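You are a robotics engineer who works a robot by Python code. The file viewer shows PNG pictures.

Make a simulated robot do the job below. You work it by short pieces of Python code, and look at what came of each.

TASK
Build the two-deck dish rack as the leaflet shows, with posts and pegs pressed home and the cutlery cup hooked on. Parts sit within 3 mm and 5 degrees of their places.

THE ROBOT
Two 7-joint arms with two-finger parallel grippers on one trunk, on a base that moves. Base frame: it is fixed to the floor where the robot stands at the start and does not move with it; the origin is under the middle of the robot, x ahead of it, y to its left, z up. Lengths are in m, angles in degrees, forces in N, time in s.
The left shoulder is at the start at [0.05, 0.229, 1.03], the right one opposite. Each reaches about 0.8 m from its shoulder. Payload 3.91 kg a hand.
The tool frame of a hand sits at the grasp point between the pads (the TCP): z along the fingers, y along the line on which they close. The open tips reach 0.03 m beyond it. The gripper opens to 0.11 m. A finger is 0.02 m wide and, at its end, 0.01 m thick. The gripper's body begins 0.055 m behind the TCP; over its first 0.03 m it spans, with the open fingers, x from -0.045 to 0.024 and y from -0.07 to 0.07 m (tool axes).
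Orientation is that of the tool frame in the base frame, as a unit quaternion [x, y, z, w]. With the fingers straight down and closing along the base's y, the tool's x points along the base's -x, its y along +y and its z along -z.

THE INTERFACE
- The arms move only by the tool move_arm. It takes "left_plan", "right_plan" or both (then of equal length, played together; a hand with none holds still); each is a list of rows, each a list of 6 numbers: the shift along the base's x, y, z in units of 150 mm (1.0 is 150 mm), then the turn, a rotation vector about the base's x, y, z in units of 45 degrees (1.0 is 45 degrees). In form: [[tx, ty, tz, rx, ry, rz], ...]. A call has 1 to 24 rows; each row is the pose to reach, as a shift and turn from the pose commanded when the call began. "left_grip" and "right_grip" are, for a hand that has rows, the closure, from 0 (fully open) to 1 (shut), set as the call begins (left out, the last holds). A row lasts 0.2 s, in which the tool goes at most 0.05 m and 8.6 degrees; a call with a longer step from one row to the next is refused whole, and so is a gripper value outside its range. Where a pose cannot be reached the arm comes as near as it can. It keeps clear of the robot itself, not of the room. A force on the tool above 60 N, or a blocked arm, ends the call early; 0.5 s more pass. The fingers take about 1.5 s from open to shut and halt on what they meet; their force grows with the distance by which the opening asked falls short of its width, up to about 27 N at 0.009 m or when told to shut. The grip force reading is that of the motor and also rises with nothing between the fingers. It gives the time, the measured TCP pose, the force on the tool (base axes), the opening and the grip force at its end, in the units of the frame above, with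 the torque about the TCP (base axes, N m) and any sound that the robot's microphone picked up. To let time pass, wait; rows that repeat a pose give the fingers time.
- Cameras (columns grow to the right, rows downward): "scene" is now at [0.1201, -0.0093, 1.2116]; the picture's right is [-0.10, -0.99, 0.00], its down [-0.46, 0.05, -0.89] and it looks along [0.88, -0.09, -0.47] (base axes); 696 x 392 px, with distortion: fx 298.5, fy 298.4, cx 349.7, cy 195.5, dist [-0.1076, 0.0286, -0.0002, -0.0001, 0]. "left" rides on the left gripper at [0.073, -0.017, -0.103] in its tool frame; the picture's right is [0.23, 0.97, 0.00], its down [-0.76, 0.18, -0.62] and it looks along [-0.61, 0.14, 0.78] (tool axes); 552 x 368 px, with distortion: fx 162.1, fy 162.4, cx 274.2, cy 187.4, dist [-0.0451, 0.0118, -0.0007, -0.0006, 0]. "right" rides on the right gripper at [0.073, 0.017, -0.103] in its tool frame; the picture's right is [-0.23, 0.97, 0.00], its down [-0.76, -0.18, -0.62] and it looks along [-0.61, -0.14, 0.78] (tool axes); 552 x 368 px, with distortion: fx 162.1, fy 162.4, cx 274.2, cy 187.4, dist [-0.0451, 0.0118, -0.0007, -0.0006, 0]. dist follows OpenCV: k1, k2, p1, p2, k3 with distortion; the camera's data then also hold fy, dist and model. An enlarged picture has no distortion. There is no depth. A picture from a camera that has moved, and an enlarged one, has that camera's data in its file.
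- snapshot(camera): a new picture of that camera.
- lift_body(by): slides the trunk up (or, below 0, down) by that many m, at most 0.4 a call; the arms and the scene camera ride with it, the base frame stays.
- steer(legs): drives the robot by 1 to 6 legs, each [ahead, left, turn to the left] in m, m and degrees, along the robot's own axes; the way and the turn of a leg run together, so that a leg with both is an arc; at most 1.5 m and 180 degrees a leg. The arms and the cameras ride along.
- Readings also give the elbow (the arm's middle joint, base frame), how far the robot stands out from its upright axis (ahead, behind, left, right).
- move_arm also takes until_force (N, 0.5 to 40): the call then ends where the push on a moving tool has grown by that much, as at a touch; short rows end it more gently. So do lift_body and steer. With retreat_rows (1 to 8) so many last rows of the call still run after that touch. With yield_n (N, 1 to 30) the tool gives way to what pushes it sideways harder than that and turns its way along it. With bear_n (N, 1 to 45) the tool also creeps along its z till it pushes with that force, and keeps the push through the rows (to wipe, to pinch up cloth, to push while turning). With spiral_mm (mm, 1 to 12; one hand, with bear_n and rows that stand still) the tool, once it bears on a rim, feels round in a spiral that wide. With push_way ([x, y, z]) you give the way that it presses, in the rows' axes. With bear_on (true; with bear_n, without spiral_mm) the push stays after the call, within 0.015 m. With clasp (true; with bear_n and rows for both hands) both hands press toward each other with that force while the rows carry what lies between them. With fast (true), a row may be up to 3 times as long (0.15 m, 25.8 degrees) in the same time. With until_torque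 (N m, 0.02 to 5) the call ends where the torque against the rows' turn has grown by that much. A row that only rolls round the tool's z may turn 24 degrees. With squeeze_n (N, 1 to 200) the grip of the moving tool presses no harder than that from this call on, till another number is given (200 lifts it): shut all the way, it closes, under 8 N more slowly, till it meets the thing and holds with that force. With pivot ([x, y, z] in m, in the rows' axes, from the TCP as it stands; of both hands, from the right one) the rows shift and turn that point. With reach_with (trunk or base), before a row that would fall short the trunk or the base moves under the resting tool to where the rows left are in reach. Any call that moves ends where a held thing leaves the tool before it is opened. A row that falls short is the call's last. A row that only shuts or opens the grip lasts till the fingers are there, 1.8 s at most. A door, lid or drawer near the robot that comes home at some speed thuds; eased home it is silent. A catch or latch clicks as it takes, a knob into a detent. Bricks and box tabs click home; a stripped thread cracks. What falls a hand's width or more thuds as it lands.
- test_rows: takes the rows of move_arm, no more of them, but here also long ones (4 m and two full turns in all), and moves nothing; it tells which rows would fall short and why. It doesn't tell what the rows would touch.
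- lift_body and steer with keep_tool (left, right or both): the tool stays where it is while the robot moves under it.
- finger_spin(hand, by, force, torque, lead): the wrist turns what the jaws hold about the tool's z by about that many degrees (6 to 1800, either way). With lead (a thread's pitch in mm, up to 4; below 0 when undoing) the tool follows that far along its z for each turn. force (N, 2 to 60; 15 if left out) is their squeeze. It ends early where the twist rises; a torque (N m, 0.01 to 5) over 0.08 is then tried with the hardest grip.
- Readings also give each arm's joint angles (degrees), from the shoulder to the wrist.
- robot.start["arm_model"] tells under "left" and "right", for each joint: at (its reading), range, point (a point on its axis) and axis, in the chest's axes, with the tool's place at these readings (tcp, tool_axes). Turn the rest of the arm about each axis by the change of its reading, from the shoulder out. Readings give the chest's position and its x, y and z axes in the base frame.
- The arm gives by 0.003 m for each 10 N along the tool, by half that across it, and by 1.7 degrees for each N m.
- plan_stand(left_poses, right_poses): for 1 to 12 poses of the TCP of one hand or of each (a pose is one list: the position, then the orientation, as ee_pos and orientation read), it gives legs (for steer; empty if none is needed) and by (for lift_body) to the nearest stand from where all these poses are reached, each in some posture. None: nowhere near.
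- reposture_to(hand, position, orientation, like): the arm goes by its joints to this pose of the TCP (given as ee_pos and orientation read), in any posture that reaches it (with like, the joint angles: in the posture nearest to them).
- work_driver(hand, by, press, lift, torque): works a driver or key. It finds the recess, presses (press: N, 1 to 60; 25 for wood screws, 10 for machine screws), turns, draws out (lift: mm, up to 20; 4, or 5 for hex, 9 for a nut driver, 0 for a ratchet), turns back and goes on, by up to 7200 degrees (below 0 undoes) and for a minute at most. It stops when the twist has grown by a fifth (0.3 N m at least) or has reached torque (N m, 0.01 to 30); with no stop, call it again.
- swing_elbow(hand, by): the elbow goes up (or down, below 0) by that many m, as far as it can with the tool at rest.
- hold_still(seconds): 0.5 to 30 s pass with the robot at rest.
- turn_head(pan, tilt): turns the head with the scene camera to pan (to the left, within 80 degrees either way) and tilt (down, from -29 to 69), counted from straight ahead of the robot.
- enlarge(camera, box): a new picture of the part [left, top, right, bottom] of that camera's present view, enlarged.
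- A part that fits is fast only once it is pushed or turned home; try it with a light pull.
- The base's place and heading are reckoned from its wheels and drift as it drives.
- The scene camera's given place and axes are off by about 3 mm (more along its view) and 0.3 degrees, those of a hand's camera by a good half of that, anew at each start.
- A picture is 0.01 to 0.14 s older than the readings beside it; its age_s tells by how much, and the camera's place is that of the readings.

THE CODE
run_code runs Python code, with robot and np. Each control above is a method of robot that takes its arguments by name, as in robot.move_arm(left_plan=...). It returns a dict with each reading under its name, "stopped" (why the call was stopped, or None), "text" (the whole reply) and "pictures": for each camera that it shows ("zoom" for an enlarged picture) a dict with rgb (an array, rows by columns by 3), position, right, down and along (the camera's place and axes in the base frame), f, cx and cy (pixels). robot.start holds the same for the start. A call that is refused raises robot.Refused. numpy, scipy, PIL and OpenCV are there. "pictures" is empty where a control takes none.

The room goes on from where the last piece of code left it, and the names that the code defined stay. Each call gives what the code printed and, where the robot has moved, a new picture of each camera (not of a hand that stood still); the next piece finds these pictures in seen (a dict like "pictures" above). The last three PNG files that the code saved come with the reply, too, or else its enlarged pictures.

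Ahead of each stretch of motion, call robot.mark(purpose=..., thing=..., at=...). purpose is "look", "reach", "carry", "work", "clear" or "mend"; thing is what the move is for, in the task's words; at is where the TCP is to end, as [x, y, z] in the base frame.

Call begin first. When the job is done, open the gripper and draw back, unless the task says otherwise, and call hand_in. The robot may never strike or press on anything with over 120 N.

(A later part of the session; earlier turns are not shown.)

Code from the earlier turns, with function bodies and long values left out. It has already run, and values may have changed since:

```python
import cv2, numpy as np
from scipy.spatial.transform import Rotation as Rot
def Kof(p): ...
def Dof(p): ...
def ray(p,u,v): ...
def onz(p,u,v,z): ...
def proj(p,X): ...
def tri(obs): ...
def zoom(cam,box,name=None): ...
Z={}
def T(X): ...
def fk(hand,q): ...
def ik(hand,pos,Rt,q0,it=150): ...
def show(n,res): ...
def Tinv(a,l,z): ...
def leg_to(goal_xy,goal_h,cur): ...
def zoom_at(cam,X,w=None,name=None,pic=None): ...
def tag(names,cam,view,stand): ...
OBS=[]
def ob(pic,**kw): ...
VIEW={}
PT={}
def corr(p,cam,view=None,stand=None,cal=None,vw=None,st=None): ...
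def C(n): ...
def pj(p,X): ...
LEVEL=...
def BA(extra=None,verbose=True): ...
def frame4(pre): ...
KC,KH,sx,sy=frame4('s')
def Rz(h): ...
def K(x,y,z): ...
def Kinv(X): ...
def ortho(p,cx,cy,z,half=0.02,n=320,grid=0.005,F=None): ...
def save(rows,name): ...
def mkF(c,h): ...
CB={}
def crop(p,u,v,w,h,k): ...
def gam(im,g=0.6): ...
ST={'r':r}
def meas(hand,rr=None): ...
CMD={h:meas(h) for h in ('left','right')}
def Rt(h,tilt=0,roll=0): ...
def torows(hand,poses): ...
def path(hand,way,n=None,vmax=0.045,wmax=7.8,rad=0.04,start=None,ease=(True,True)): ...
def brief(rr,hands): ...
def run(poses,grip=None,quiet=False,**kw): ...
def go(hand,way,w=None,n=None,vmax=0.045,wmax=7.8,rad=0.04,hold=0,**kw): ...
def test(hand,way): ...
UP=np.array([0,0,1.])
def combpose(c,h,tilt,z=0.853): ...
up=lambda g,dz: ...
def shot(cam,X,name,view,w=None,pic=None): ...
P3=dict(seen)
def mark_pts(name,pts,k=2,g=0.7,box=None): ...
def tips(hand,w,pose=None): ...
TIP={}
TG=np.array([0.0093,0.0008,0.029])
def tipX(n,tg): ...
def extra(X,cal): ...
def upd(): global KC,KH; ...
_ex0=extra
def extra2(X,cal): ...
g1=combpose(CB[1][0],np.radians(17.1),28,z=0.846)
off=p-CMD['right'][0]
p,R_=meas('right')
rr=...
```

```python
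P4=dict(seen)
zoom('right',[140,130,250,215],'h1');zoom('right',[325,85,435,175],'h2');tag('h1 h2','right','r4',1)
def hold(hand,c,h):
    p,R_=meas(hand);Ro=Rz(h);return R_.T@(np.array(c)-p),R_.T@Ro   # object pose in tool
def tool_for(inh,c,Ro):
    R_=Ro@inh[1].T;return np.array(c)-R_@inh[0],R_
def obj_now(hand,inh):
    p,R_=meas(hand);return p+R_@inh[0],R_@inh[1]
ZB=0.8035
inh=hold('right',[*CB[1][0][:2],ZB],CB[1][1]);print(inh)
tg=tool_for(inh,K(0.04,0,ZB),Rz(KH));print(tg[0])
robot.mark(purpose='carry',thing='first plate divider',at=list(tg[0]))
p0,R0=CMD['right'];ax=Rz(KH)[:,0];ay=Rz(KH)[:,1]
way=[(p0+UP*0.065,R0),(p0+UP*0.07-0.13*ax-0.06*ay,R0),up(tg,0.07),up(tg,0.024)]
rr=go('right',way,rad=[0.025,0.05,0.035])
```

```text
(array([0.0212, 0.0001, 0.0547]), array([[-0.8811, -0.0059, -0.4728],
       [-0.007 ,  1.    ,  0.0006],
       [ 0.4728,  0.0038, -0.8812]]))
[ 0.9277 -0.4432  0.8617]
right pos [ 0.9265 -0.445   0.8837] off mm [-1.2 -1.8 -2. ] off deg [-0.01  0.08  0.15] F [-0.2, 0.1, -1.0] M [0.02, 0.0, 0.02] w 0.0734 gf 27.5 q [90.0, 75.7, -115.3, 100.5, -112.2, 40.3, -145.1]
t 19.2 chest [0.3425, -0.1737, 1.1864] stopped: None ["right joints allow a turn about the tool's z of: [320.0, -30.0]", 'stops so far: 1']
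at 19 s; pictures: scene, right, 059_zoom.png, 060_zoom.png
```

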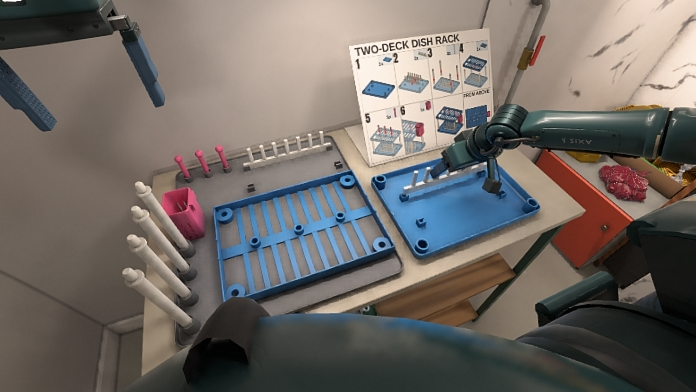

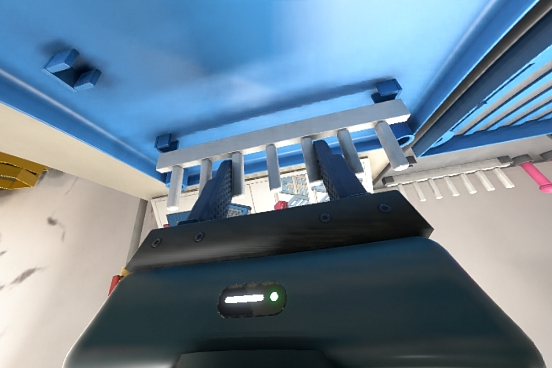

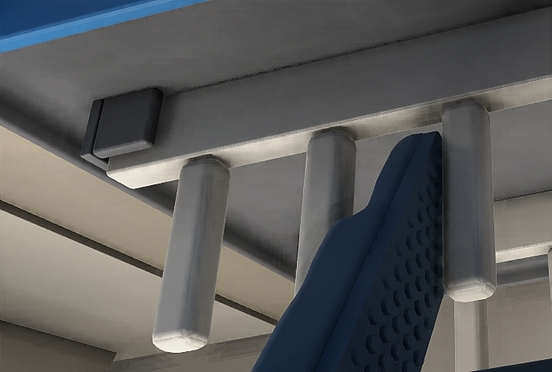

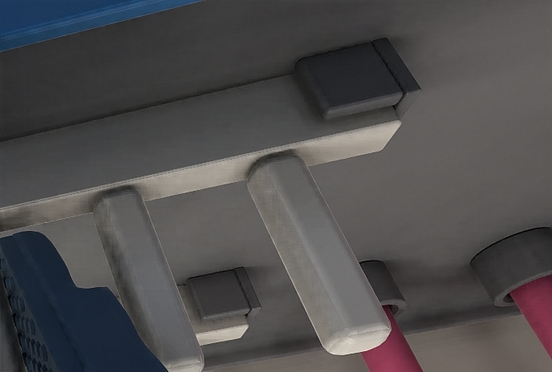

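```python
P5=dict(seen)
def box_edges(F,x0,x1,y0,y1,z0,z1):
    c=[F(x,y,z) for x in (x0,x1) for y in (y0,y1) for z in (z0,z1)]
    return [(c[i],c[j]) for i in range(8) for j in range(i+1,8) if bin(i^j).count('1')==1]
def draw(name,groups,k=2,g=0.7,cen=None,size=None):
    p=C(name);im=gam(cv2.resize(p['rgb'],None,fx=k,fy=k,interpolation=cv2.INTER_CUBIC),g).copy()
    for col,edges in groups:
        for a,b in edges:
            if min((np.array(a)-p['position'])@p['along'],(np.array(b)-p['position'])@p['along'])<0.01:continue
            uv=((pj(p,np.array([a,b]))+.5)*k-.5)*16;cv2.line(im,tuple(int(x) for x in uv[0]),tuple(int(x) for x in uv[1]),col,1,cv2.LINE_AA,4)
    if cen is not None:
        u,v=(pj(p,cen)[0]*k).astype(int);w,h=size;u=int(np.clip(u-w//2,0,max(0,im.shape[1]-w)));v=int(np.clip(v-h//2,0,max(0,im.shape[0]-h)));im=im[v:v+h,u:u+w]
    return im
ZC=0.819
def clip_edges(xc):
    e=[]
    for s in (1,-1):
        pts=[K(xc+a,s*b,ZC) for a,b in [(-.0047,.106),(-.0047,.1205),(.0047,.1205),(.0047,.106),(.0072,.106),(.0072,.1235),(-.0072,.1235),(-.0072,.106)]]
        e+=[(pts[i],pts[(i+1)%8]) for i in range(8)]
    return e
def bar_edges(c,Ro): return box_edges(lambda x,y,z:c+Ro@np.array([x,y,z]),-.004,.004,-.1195,.1195,0,0.0195)
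def check_comb(xc,inh,v,pics):
    c,Ro=obj_now('right',inh);print('comb in K',Kinv(c),np.degrees(Rot.from_matrix(Rz(KH).T@Ro).as_rotvec()))
    G=[((255,0,0),clip_edges(xc)),((0,255,0),bar_edges(c,Ro))];rows=[]
    for cam,k in (('scene',6),('right',2)):
        row=[]
        for s in (1,-1):
            n=f'{cam[0]}{v}_{s}';X=K(xc,s*0.112,0.827);shot(cam,X,n,f'{cam[0]}{v}',pic=pics[cam]);row.append(draw(n,G,k=k,cen=X,size=(640,520)))
        rows.append(row)
    save(rows,'o.png')
check_comb(0.04,inh,5,P5)
```

```text
comb in K [ 0.0382 -0.0014  0.8255] [0.0116 0.0823 0.1465]
at 19 s; pictures: o.png
```

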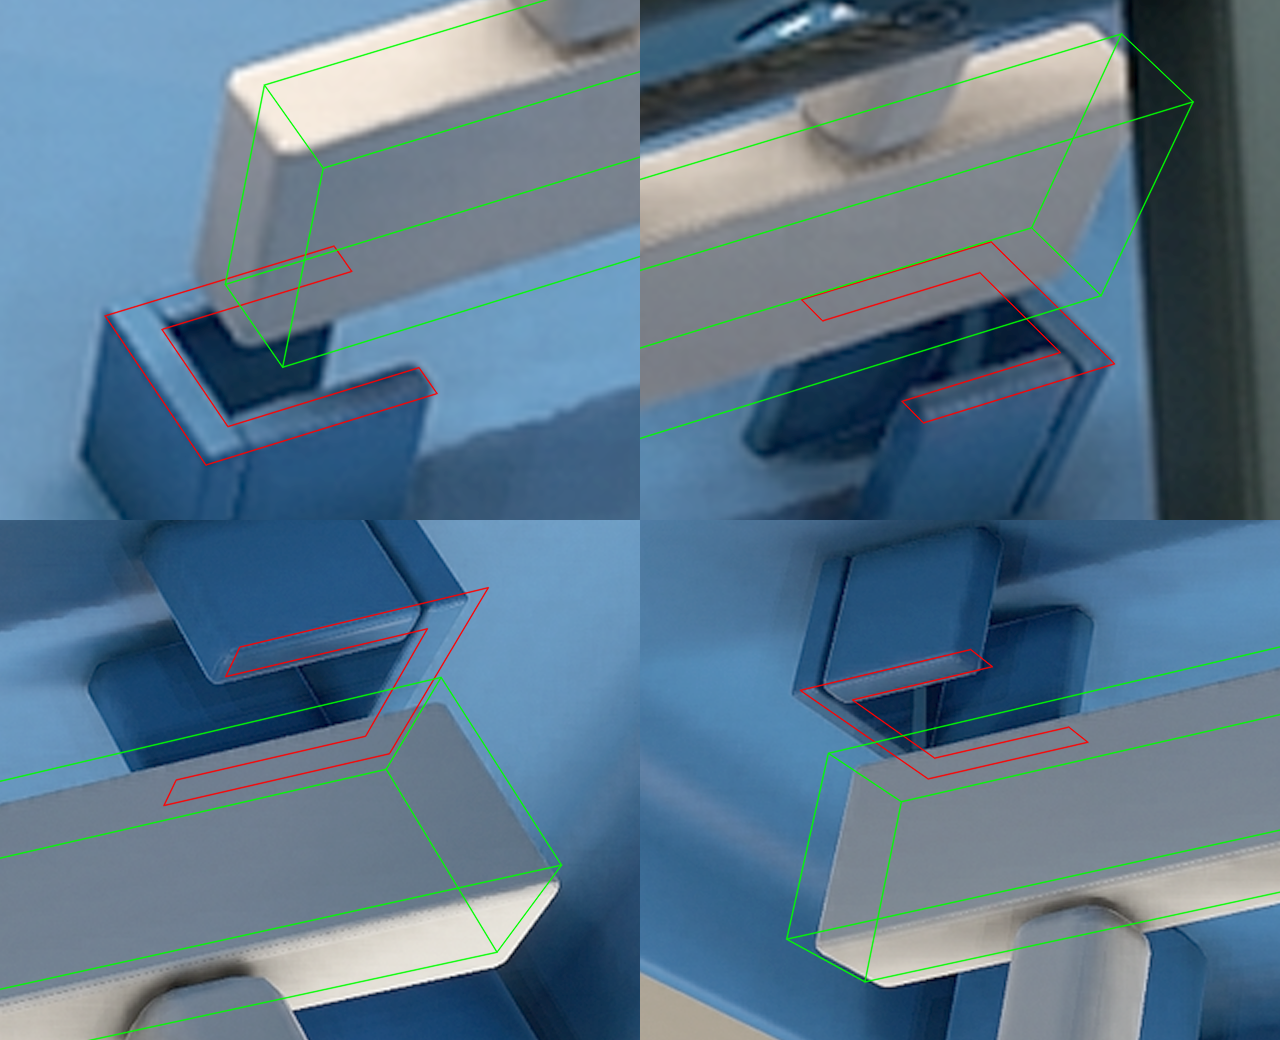

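```python
def uncrop(name,k,cen,size,u,v):
    p=C(name);H,W=p['rgb'].shape[:2];u0,v0=(pj(p,cen)[0]*k).astype(int);w,h=size
    u0=int(np.clip(u0-w//2,0,max(0,W*k-w)));v0=int(np.clip(v0-h//2,0,max(0,H*k-h)))
    return ((u%w+u0+.5)/k-.5,(v%h+v0+.5)/k-.5)
def obc(v,xc,**kw):
    out=[]
    for n,lst in kw.items():
        for (u,vv) in lst:
            cam='s' if vv<520 else 'r';s=1 if u<640 else -1;name=f'{cam}{v}_{s}'
            out.append((name,n,*uncrop(name,6 if cam=='s' else 2,K(xc,s*0.112,0.827),(640,520),u,vv)))
    OBS.extend(out)
obc(5,0.04,qLF=[(210,461),(469,600)],qRF=[(1106,359),(792,693)],b5TFL=[(273,154),(562,884)],b5TBL=[(226,74),(500,966)],b5BFL=[(240,347),(444,701)],b5TBR=[(1090,21),(880,990)])
for k,(sx_,sy_) in dict(a=(1,-1),b=(-1,-1),c=(1,1),d=(-1,1)).items(): pass
z=zoom('scene',[362,165,478,262],'i1');tag('i1','scene','s5',1)
z=zoom('scene',[440,145,556,215],'i2');tag('i2','scene','s5',1)
z=zoom('right',[0,20,150,120],'i3');tag('i3','right','r5',1)
```

```text
at 19 s; pictures: 067_zoom.png, 068_zoom.png, 069_zoom.png
```

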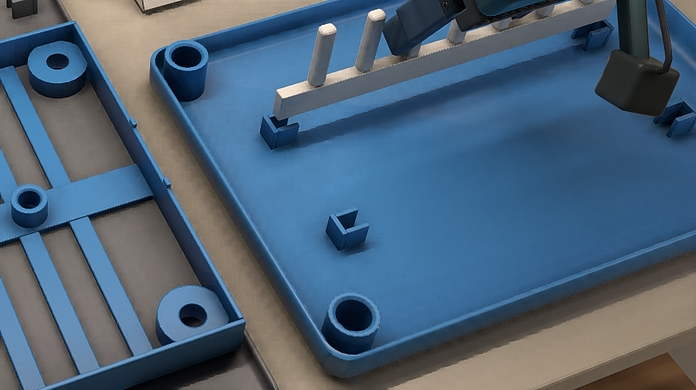

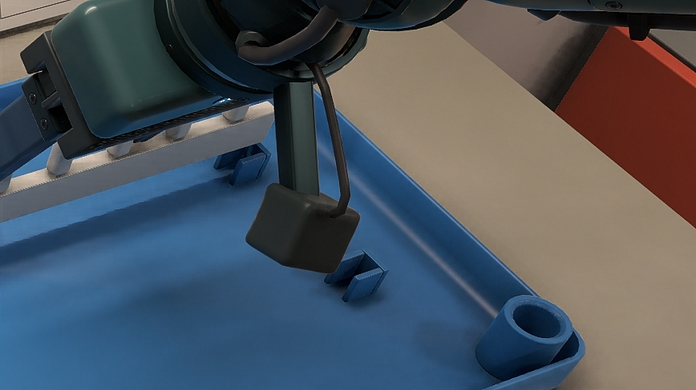

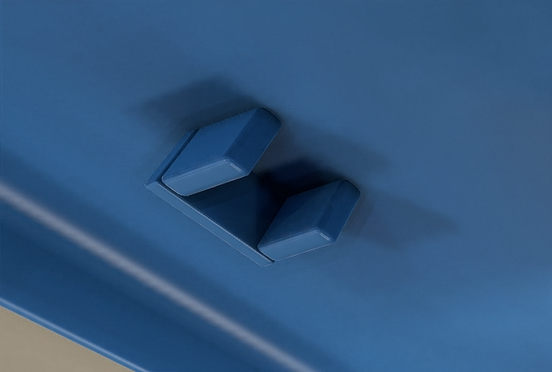

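```python
ob('i1',sBL=(186,56),sFL=(353,314),dBR=(56,61),dFR=(192,314),d3=(27,200));ob('i2',sFR=(538,320),nRB=(362,250),nRF=(388,272));ob('i3',nRF=(145,185),nRB=(266,267))
LEVEL.append(['qLF','qRF','nRF','nRB'])
BA(extra2);upd()
for n in ['qLF','qRF','nRF','nRB','b5TFL','b5TBL','b5BFL','b5TBR']:print(n,Kinv(PT[n]))
print({k:(v[:3]*1000).round(1) for k,v in VIEW.items()})
```

```text
scene [ 0.4428 -0.1495 -7.1677] [-0.257  -0.0705 -0.0019]
left [-0.3828 -0.8019 -0.0402] [-0.105  -0.0086 -0.1354]
right [0.3868 0.4183 1.8825] [-0.0604  0.0933  0.0106]
{0: array([-0.0021, -0.0046, -0.0074]), 1: array([0., 0., 0.])}
a1 0.74 []
a2 1.31 [('dFR', array([ 2.8, -0.3]))]
a3 1.28 []
b1 0.46 []
b2 0.3 []
b3 0.63 []
b4 0.62 []
b5 0.78 []
b6 0.9 [('cFR', array([-1. , -1.8]))]
c1 0.71 []
c2 0.59 []
c3 0.83 []
c4 0.66 []
c5 1.28 [('d2', array([1.7, 1.7]))]
c6 0.79 []
c7 0.81 []
c8 0.71 []
e1 0.82 []
e2 0.74 []
e3 0.85 []
e4 0.63 []
f1 0.48 []
f2 0.43 []
f3 0.54 []
f4 1.03 []
f5 0.97 []
i1 0.8 []
i2 1.65 [('nRB', array([ 1.3, -1.8]))]
i3 0.58 []
r5_-1 0.34 []
r5_1 0.23 []
s5_-1 1.04 []
s5_1 0.59 []
tray [ 0.8965 -0.4529  0.8313] 17.296184811626837 0.20005102110016515 0.3000195744348529
deck (array([ 0.8223, -0.0872,  0.8171]), np.float64(0.29807455127057614), np.float64(0.19997303754075146), np.float64(0.29996484937507634))
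[ 0.9929 -0.0716  0.8664] 16.957603947175052 0.031950384383869594
[ 1.0695 -0.0482  0.8664] 16.868982387886394 0.03196189195485446
qLF [0.0331 0.1227 0.8191]
qRF [ 0.0327 -0.1235  0.8189]
nRF [-0.0472 -0.1234  0.8188]
nRB [-0.0323 -0.1227  0.819 ]
b5TFL [0.0362 0.1201 0.8445]
b5TBL [0.0434 0.1197 0.8448]
b5BFL [0.0359 0.1197 0.8256]
b5TBR [ 0.0459 -0.1221  0.8432]
{'l2': array([ 0.2,  0. , -0.3]), 'r2': array([-0.1,  0.5, -0.2]), 's1': array([ 0. , -0.2, -0.1]), 's2': array([-0.1,  0.1,  0.1]), 'l3': array([-0.3, -0.1,  0.3]), 'r3': array([-0.1, -0.1,  0.1]), 's3': array([-0. , -0. , -0.1]), 'r5': array([ 0.3, -0.3,  0.1]), 's5': array([0.2, 0.1, 0.1])}
at 19 s; pictures: none, as the robot has not moved
```

```python
def fresh():
    rr=robot.snapshot(camera='scene')
    if 'right_ee_pos' in rr: ST['r']=rr
    return rr
rr=fresh();print(rr['text'][:900]);print(CMD['right'][0])
def last(pic,n): return [o[2:] for o in OBS if o[0]==pic and o[1]==n][0]
print(Kinv(onz(C('r5_-1'),*last('r5_-1','b5TBR'),0.8447)),Kinv(onz(C('r5_-1'),*uncrop('r5_-1',2,K(0.04,-0.112,0.827),(640,520),814,947),0.8447)))
for v in (P3,P4,P5):
    print(v['right']['position'])
print(Z['e1']['position'],Z['e3']['position'],Z['h1']['position'],Z['i3']['position'])
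```

```text
taken
[ 0.9277 -0.4432  0.8857]
[ 0.0439 -0.1199  0.8447] [ 0.0367 -0.1203  0.8447]
[ 0.8662 -0.0922  0.9689]
[ 0.8714 -0.0904  0.9185]
[ 0.8135 -0.4624  0.9396]
[ 0.8662 -0.0922  0.9689] [ 0.8662 -0.0922  0.9689] [ 0.8714 -0.0904  0.9185] [ 0.8135 -0.4624  0.9396]
at 19 s; pictures: none, as the robot has not moved
```

```python
p0,R0=CMD['right'];pb=meas('right')[0]
rr=go('right',[(p0-UP*0.0255-0.0003*ay,R0)],vmax=0.006,until_force=6)
print((meas('right')[0]-pb)*1000)
pics={c:robot.snapshot(camera=c)['pictures'][c] for c in ('scene','right')}
check_comb(0.04,inh,6,pics)
```

```text
right pos [ 0.9273 -0.4427  0.8758] off mm [-0.5  0.7 15.6] off deg [0.72 0.08 0.09] F [0.4, 0.0, 1.2] M [0.15, 0.01, -0.01] w 0.0734 gf 27.3 q [88.7, 75.2, -115.2, 99.6, -111.9, 38.7, -145.1]
t 20.8 chest [0.3424, -0.1737, 1.1863] stopped: stopped in row 5 (right hand): the force on the tool changed by as much as was asked; the commanded pose now lies on the row's line, as far along as the tool got ["right joints allow a turn about the tool's z of: [320.0, -30.0]", 'stops so far: 1', "stopped in row 5 (right hand): the force on the tool changed by as much as was asked; the commanded pose now lies on the row's line, as far along as the tool got"]
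[ 0.8  2.3 -7.9]
comb in K [0.0398 0.0015 0.8176] [ 0.7103 -0.1339  0.0547]
at 21 s; pictures: scene, right, o.png
```

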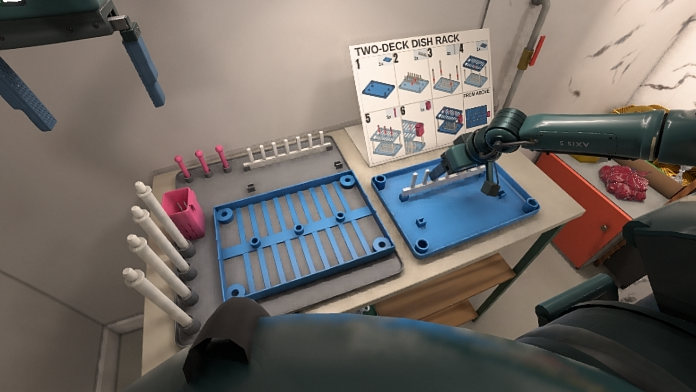

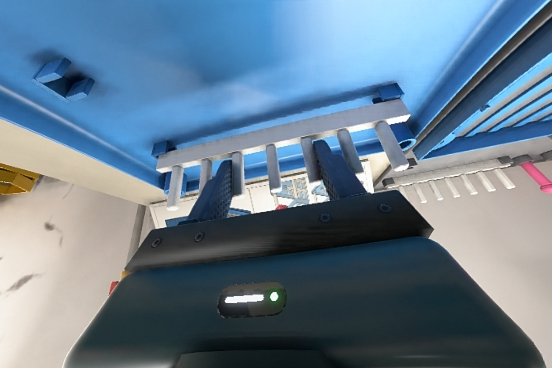

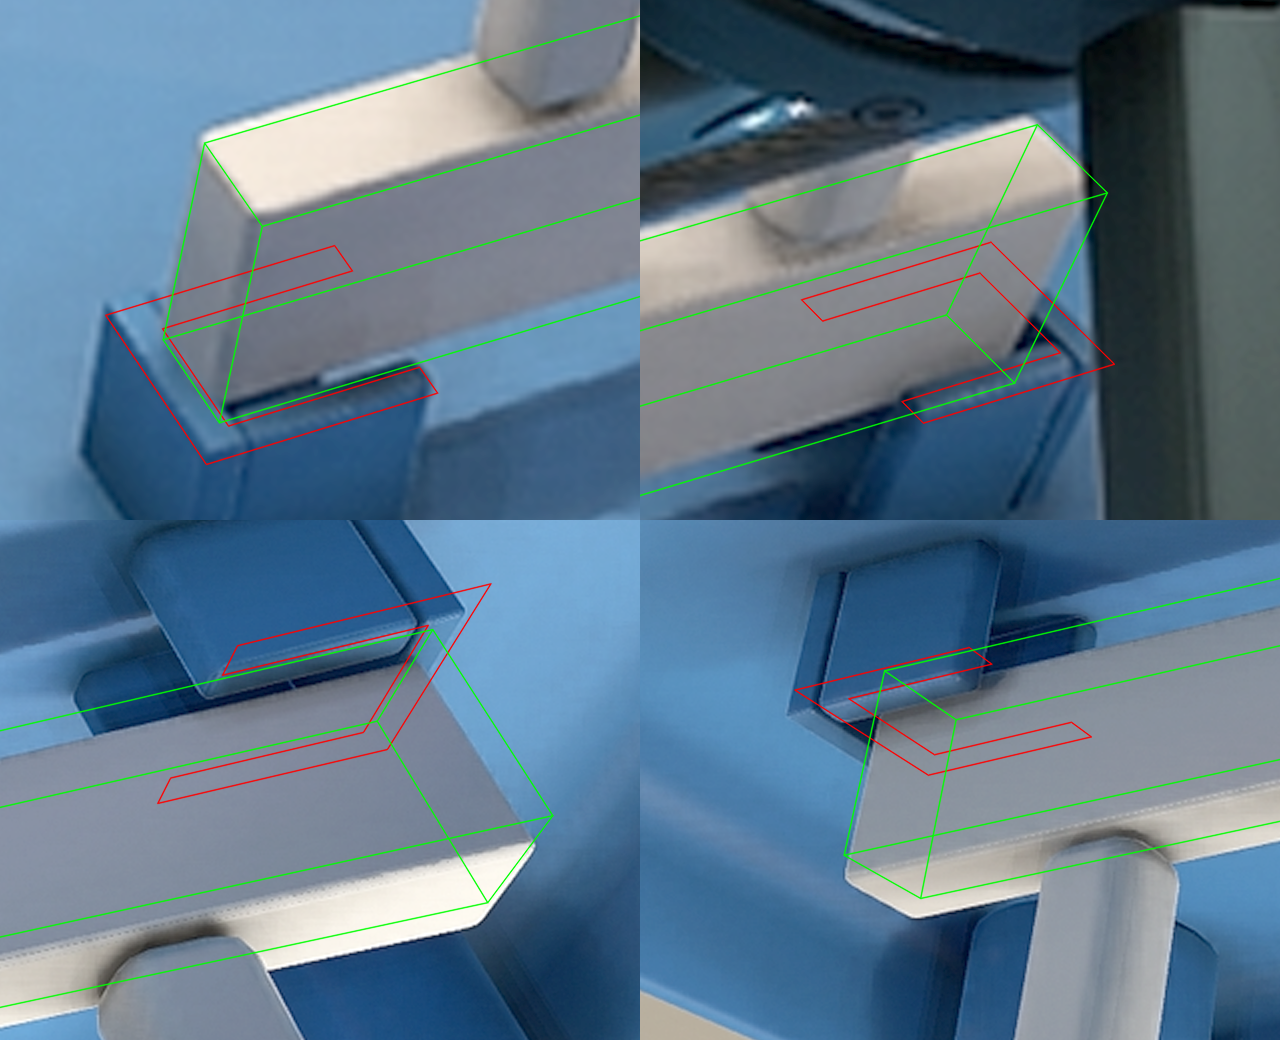

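```python
def online(start,ps,pm):
    W=[start]+ps;best=None
    for (a,Ra),(b,Rb) in zip(W[:-1],W[1:]):
        d=b-a;t=np.clip((pm-a)@d/(d@d),0,1) if d@d>1e-12 else 0;q=a+t*d;e=np.linalg.norm(q-pm)
        if best is None or e<best[0]:best=(e,q,Rot.from_rotvec(t*Rot.from_matrix(Rb@Ra.T).as_rotvec()).as_matrix()@Ra)
    return best[1:]
def run(poses,grip=None,quiet=False,**kw):
    n=max(len(v) for v in poses.values());poses={h:v+[v[-1]]*(n-len(v)) for h,v in poses.items()}
    nch=-(-n//24);sz=-(-n//nch)
    for i in range(0,n,sz):
        a={h+'_plan':torows(h,v[i:i+sz]) for h,v in poses.items()};st0=dict(CMD)
        for h,w in (grip or {}).items(): a[h+'_grip']=float(np.clip(1-w/0.11,0,1))
        rr=robot.move_arm(**a,**kw);ST['r']=rr
        for h,v in poses.items():
            CMD[h]=v[i:i+sz][-1]
            if rr['stopped'] and "row's line" in rr['stopped']: CMD[h]=online(st0[h],v[i:i+sz],meas(h,rr)[0])
            elif rr['stopped'] or any(k in kw for k in ('bear_n','yield_n')): CMD[h]=meas(h,rr)
        if rr['stopped']:break
    if not quiet: brief(rr,poses)
    return rr
def brief(rr,hands):
    for h in hands:
        p,R_=meas(h,rr);pc,Rc=CMD[h]
        print(h,'pos',p,'off mm',((p-pc)*1000).round(1),'off deg',np.degrees(Rot.from_matrix(R_@Rc.T).as_rotvec()).round(2),'F',rr[h+'_force'],'M',rr[h+'_moment'],'w',rr[h+'_gripper_width'],'gf',rr[h+'_gripper_force'],'q',rr[h+'_joint angles'])
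    known=('t:','left_','right_','trunk','robot x','stands','chest','head pan','stops so','left joints','right joints')
    print('t',rr['t'],'chest',rr['chest position'],[l for l in rr['text'].split('\n') if not l.startswith(known) or 'mean' in l])
CMD['right']=online((p0,R0),[(p0-UP*0.0255-0.0003*ay,R0)],meas('right')[0])
p1,R1=CMD['right'];pb=meas('right')[0];d=-0.0014*ay-0.0004*ax
rr=run({'right':[(p1+d*0.6+UP*0.0005,R1),(p1+d,R1)]+[(p1+d-UP*z,R1) for z in (0.002,0.006,0.010,0.014,0.018)]},until_force=6)
print((meas('right')[0]-pb)*1000)
pics={c:robot.snapshot(camera=c)['pictures'][c] for c in ('scene','right')}
check_comb(0.04,inh,7,pics)
```

```text
right pos [ 0.9275 -0.4462  0.8597] off mm [-0.3 -1.5  0. ] off deg [ 0.06 -0.39  0.15] F [-0.3, 0.1, 1.7] M [-0.13, 0.03, -0.03] w 0.0734 gf 27.0 q [86.6, 74.1, -115.5, 98.3, -114.6, 37.0, -143.2]
t 23.0 chest [0.3424, -0.1737, 1.1863] ["stopped in row 7 (right hand): the force on the tool changed by as much as was asked; the commanded pose now lies on the row's line, as far along as the tool got"]
[  0.2  -3.5 -16.1]
comb in K [ 0.0392 -0.0027  0.8015] [-0.0578 -0.3852  0.1129]
at 23 s; pictures: scene, right, o.png
```

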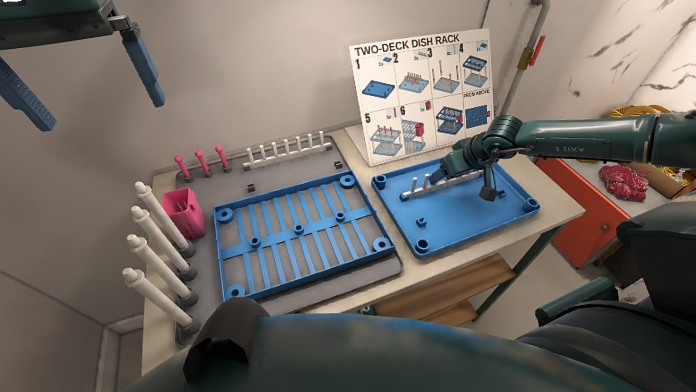

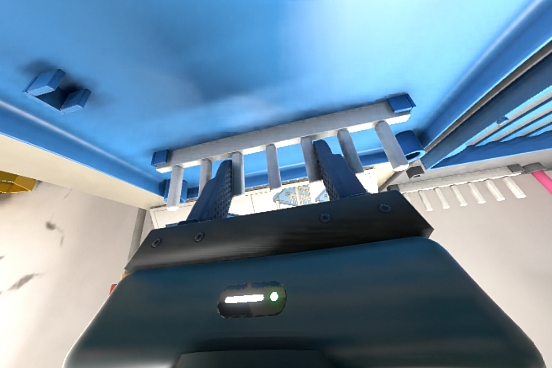

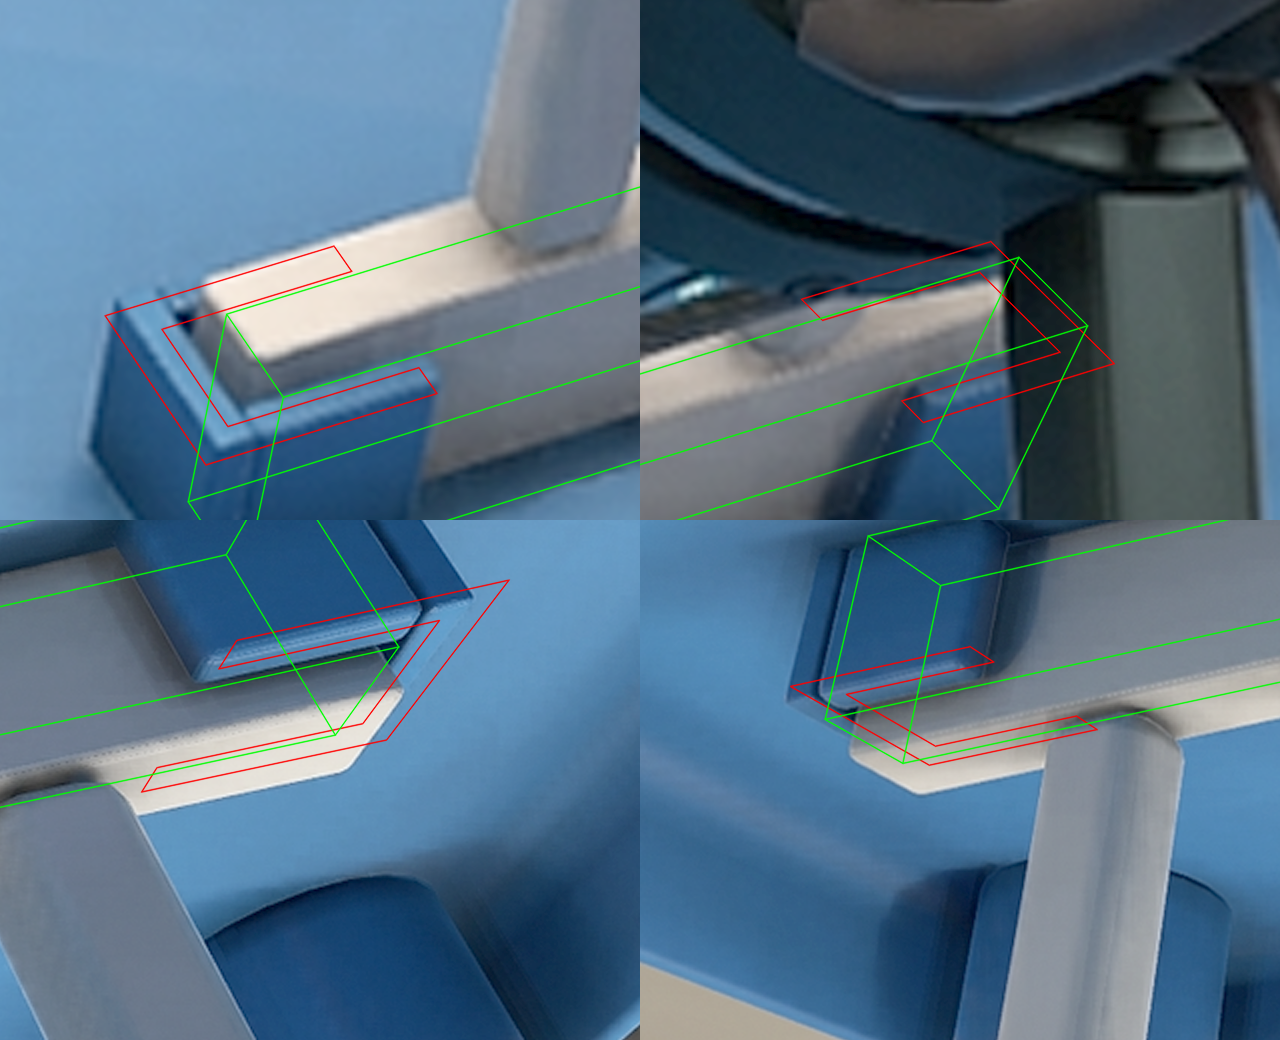

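```python
robot.mark(purpose='clear',thing='first plate divider',at=list(CMD['right'][0]+UP*0.06))
run({'right':[CMD['right']]},{'right':0.082},quiet=True)
g2=combpose(CB[2][0],np.radians(17.0),40,z=0.846)
robot.mark(purpose='reach',thing='second plate divider',at=list(g2[0]))
p0,R0=CMD['right']
rr=go('right',[(p0+UP*0.07,R0),(Tinv(0.27,-0.43,0.94),Rt(KH,36)),up(g2,0.07),up(g2,0.042)],rad=[0.03,0.08,0.02])
def snap(cams=('scene','right')): return {c:robot.snapshot(camera=c)['pictures'][c] for c in cams}
pics=snap()
shot('right',PT['k24'],'j1','r8',w=200,pic=pics['right'])
pts=[PT[f'k2{i}'] for i in range(1,8)]+tips('right',0.082+0.0018)
save([[mark_pts('j1',pts,2)]],'o.png')
```

```text
right pos [ 1.0586 -0.0508  0.9003] off mm [ 0.2  0.8 -1.5] off deg [-0.14  0.03 -0.16] F [0.5, -0.5, 0.0] M [-0.03, -0.01, 0.02] w 0.0821 gf 0.0 q [80.3, 5.1, -102.6, 41.1, -118.6, 44.5, -127.0]
t 26.9 chest [0.3434, -0.1732, 1.1845] []
at 27 s; pictures: scene, right, o.png
```

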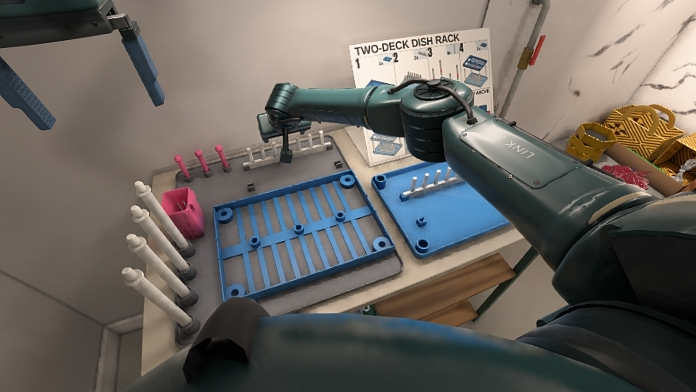

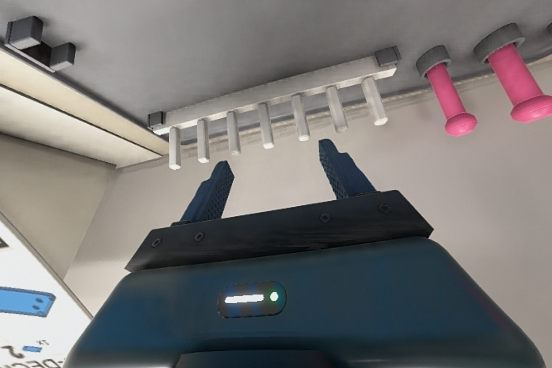

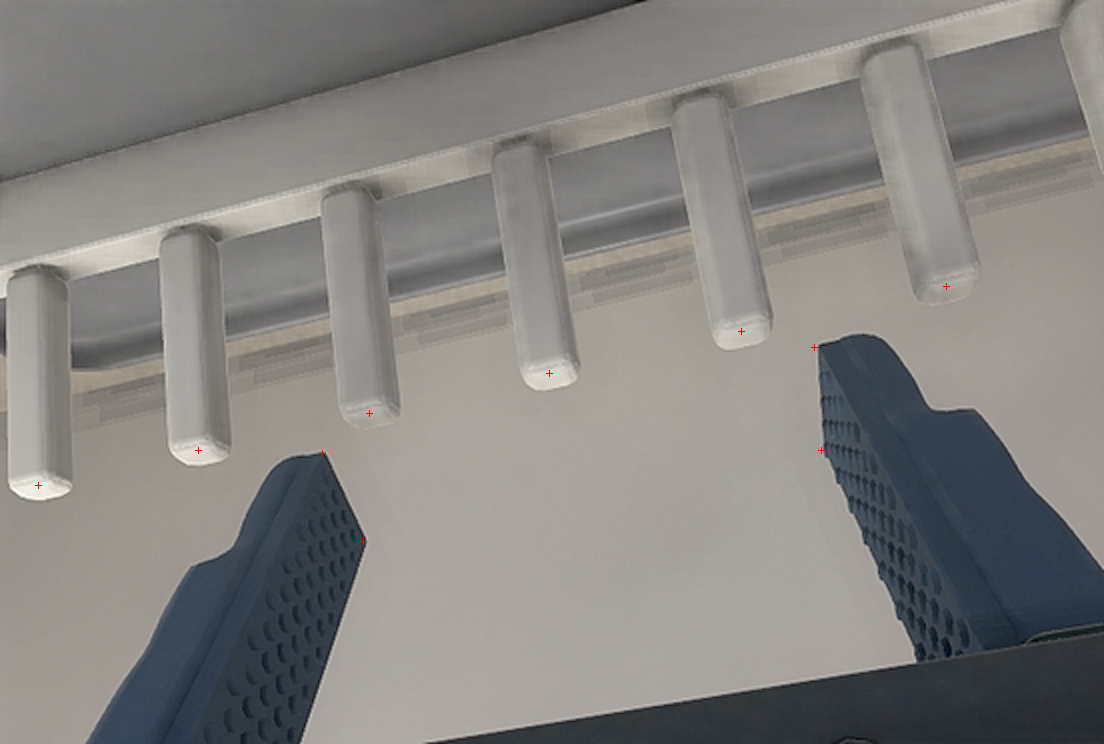

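```python
ob('j1',**{n:((u+.5)/2-.5,(v+.5)/2-.5) for n,(u,v) in dict(k27=(40,488),k26=(200,453),k25=(370,416),k24=(551,377),k23=(743,335),k22=(946,289)).items()})
rr=go('right',[g2],vmax=0.025)
p,R_=meas('right');print('err',(p-g2[0])*1000)
if not rr['stopped'] and np.linalg.norm(p-g2[0])<0.003:
    rr=run({'right':[CMD['right']]},{'right':0.0})
pics=snap()
inh=hold('right',[*CB[2][0][:2],ZB],CB[2][1]);print(inh)
zoom('scene',[362,165,478,262],'k1');tag('k1','scene','s9',1)
zoom('right',[140,130,250,215],'h3');zoom('right',[325,85,435,175],'h4');tag('h3 h4','right','r9',1)
def ring(c,rad,n=24): 
    P=[np.array(c)+rad*np.array([np.cos(t),np.sin(t),0]) for t in np.linspace(0,2*np.pi,n+1)];return list(zip(P[:-1],P[1:]))
c,Ro=obj_now('right',inh)
G=[((255,0,0),clip_edges(-0.04)+ring(PT['sFL'],0.0105)+ring(PT['sFL'],0.015)+ring(PT['sBL'],0.0105)+ring(PT['sBL'],0.015)),((0,255,0),bar_edges(c,Ro))]
save([[draw('k1',G,2)],[draw('h3',G,1),draw('h4',G,1)]],'o.png')
```

```text
right pos [ 1.0574 -0.0526  0.8595] off mm [-1.  -1.  -0.3] off deg [-0.14  0.03 -0.16] F [0.4, -0.1, -0.3] M [-0.01, 0.0, -0.02] w 0.0821 gf 0.0 q [75.7, 1.8, -103.2, 33.6, -118.8, 39.9, -128.8]
t 28.0 chest [0.3435, -0.1731, 1.1845] []
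err [-1.0077 -1.0081 -0.2888]
right pos [ 1.0575 -0.0527  0.8597] off mm [-0.9 -1.1 -0.1] off deg [-0.14  0.03 -0.16] F [0.4, 0.0, -0.6] M [0.01, 0.0, 0.0] w 0.0732 gf 26.7 q [75.8, 1.8, -103.2, 33.6, -118.9, 39.9, -128.8]
t 29.0 chest [0.3435, -0.1732, 1.1845] ['left_mean force: [-0.04, 0.24, -0.17]', 'right_mean force: [-0.2, 0.12, 0.07]']
(array([0.0263, 0.001 , 0.0513]), array([[-0.7668, -0.0009, -0.6418],
       [ 0.0006,  1.    , -0.0021],
       [ 0.6418, -0.002 , -0.7668]]))
at 29 s; pictures: scene, right, o.png
```

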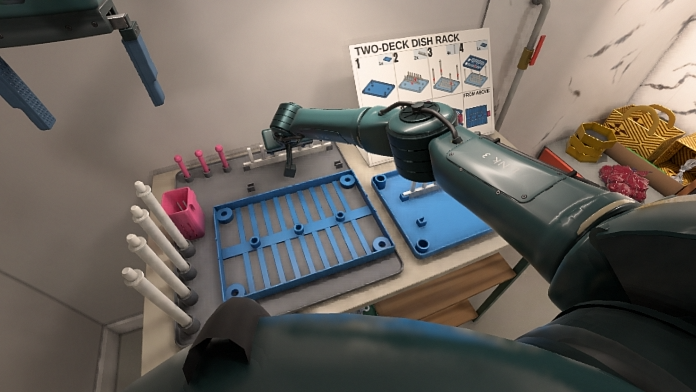

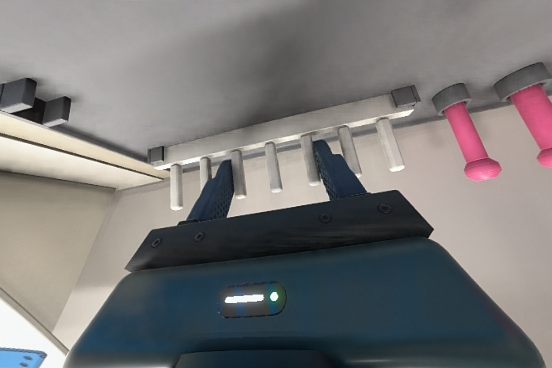

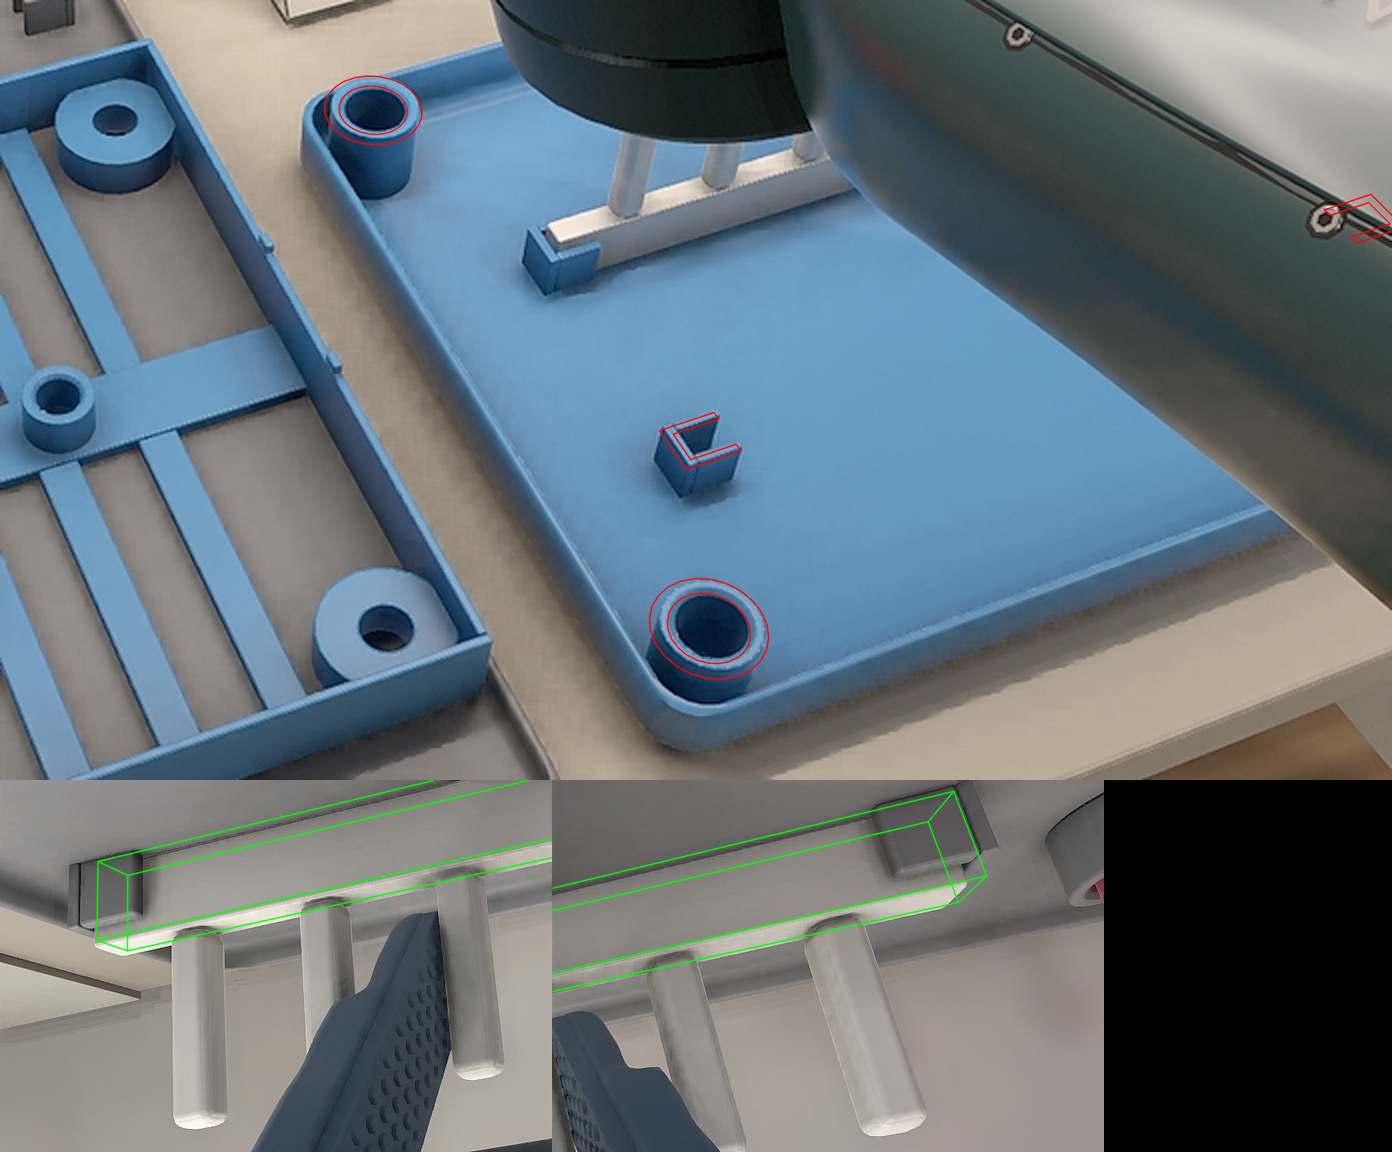

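```python
inh=(inh[0]+np.array([-0.0008,-0.001,0.0]),inh[1])
tg=tool_for(inh,K(-0.04,-0.0006,ZB),Rz(KH))
robot.mark(purpose='carry',thing='second plate divider',at=list(tg[0]))
p0,R0=CMD['right']
way=[(p0+UP*0.07,R0),(p0+UP*0.08-0.24*ax-0.06*ay,R0),up(tg,0.08),up(tg,0.022)]
rr=go('right',way,rad=[0.025,0.08,0.03])
pics=snap();check_comb(-0.04,inh,10,pics)
```

```text
right pos [ 0.8457 -0.4706  0.8807] off mm [ 0.1 -1.4 -0.5] off deg [ 0.13 -0.02  0.24] F [-0.2, -0.5, -1.4] M [-0.01, -0.02, 0.01] w 0.0732 gf 26.2 q [84.3, 94.0, -117.7, 119.2, -145.0, 30.0, -124.0]
t 32.7 chest [0.3435, -0.1733, 1.1846] []
comb in K [-0.0403 -0.0018  0.825 ] [ 0.1201 -0.0572  0.2373]
at 33 s; pictures: scene, right, o.png
```

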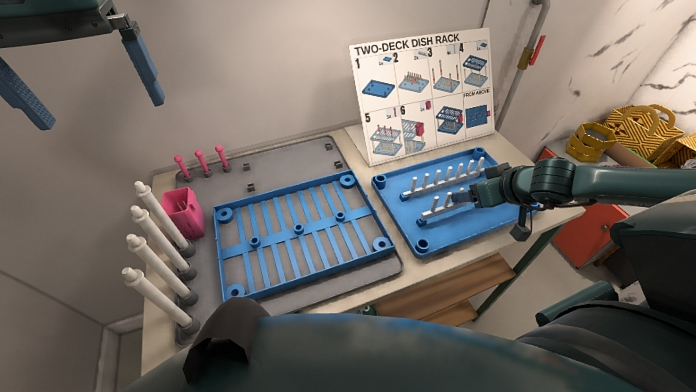

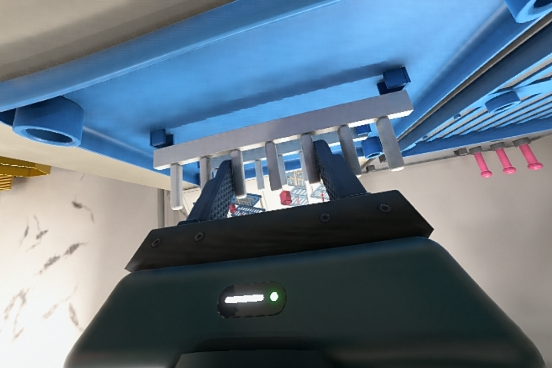

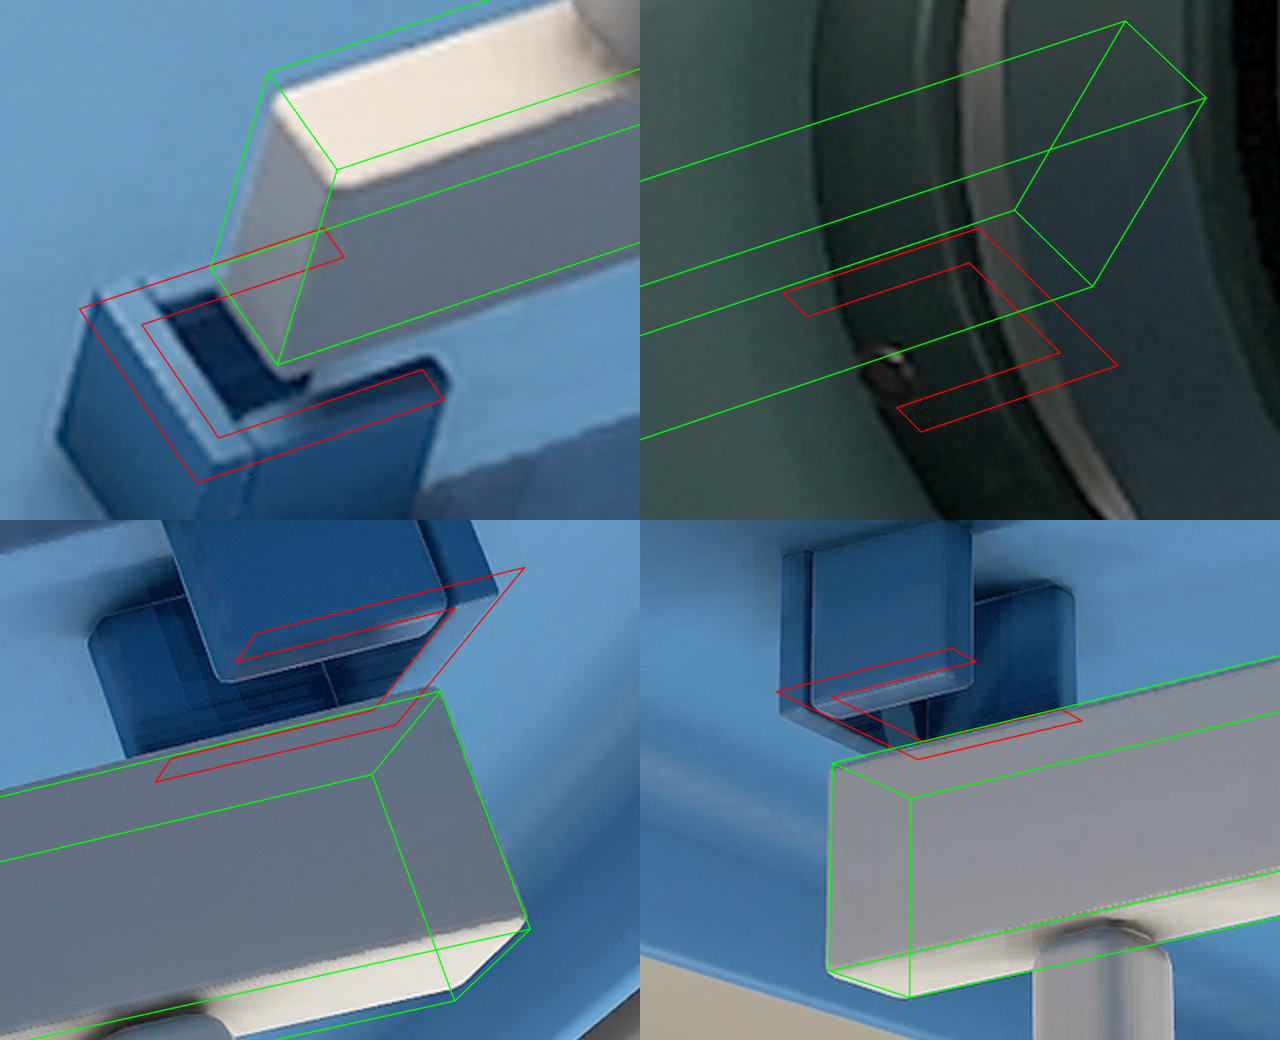

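```python
def pk(v,xc,u,vv):
    cam='s' if vv<520 else 'r';s=1 if u<640 else -1;name=f'{cam}{v}_{s}'
    return (C(name),*uncrop(name,6 if cam=='s' else 2,K(xc,s*0.112,0.827),(640,520),u,vv))
q={}
for n,lst in dict(clip=[(214,466),(499,594)],TFL=[(338,192),(527,917)],TBL=[(274,97),(456,990)],BFL=[(285,382),(436,686)]).items():
    X,e=tri([pk(10,-0.04,*l) for l in lst]);q[n]=Kinv(X);print(n,q[n],np.round(e,4))
print('clip R',Kinv(onz(*pk(10,-0.04,779,711),q['clip'][2])))
for n,l,zz in [('BFR',(830,762),q['BFL'][2]-0.0005),('TFR',(826,972),q['TFL'][2]-0.0005),('TBR',(905,1000),q['TBL'][2]-0.0005)]:print(n,Kinv(onz(*pk(10,-0.04,*l),zz)))
```

```text
clip [-0.0467  0.1221  0.8199] [0.0003 0.0003]
TFL [-0.0454  0.1176  0.8438] [0.0004 0.0004]
TBL [-0.0378  0.1176  0.8441] [0.0004 0.0004]
BFL [-0.0455  0.1174  0.8248] [0.0004 0.0004]
clip R [-0.0457 -0.1248  0.8199]
BFR [-0.0433 -0.122   0.8243]
TFR [-0.0419 -0.1236  0.8433]
TBR [-0.0342 -0.1234  0.8436]
at 33 s; pictures: none, as the robot has not moved
```

```python
p1,R1=CMD['right'];pb=meas('right')[0];d=0.0017*ax+0.0010*ay;R2=Rz(np.radians(-0.3))@R1
rr=run({'right':[(p1+d-UP*z,R2) for z in (0.0005,0.003,0.007,0.011,0.015,0.019,0.022,0.025)]},until_force=5)
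print((meas('right')[0]-pb)*1000)
pics=snap();check_comb(-0.04,inh,11,pics)
```

```text
right pos [ 0.8479 -0.4677  0.8746] off mm [0.9 0.  0. ] off deg [0.54 0.04 0.08] F [-0.1, -0.8, 0.5] M [0.2, 0.02, -0.02] w 0.0732 gf 26.8 q [83.6, 92.8, -118.0, 118.6, -146.9, 29.6, -121.1]
t 34.2 chest [0.3434, -0.1732, 1.1845] ["stopped in row 5 (right hand): the force on the tool changed by as much as was asked; the commanded pose now lies on the row's line, as far along as the tool got"]
[ 2.2  2.9 -6.1]
comb in K [-0.0373  0.0006  0.8189] [ 0.5266 -0.1196 -0.2177]
at 34 s; pictures: scene, right, o.png
```

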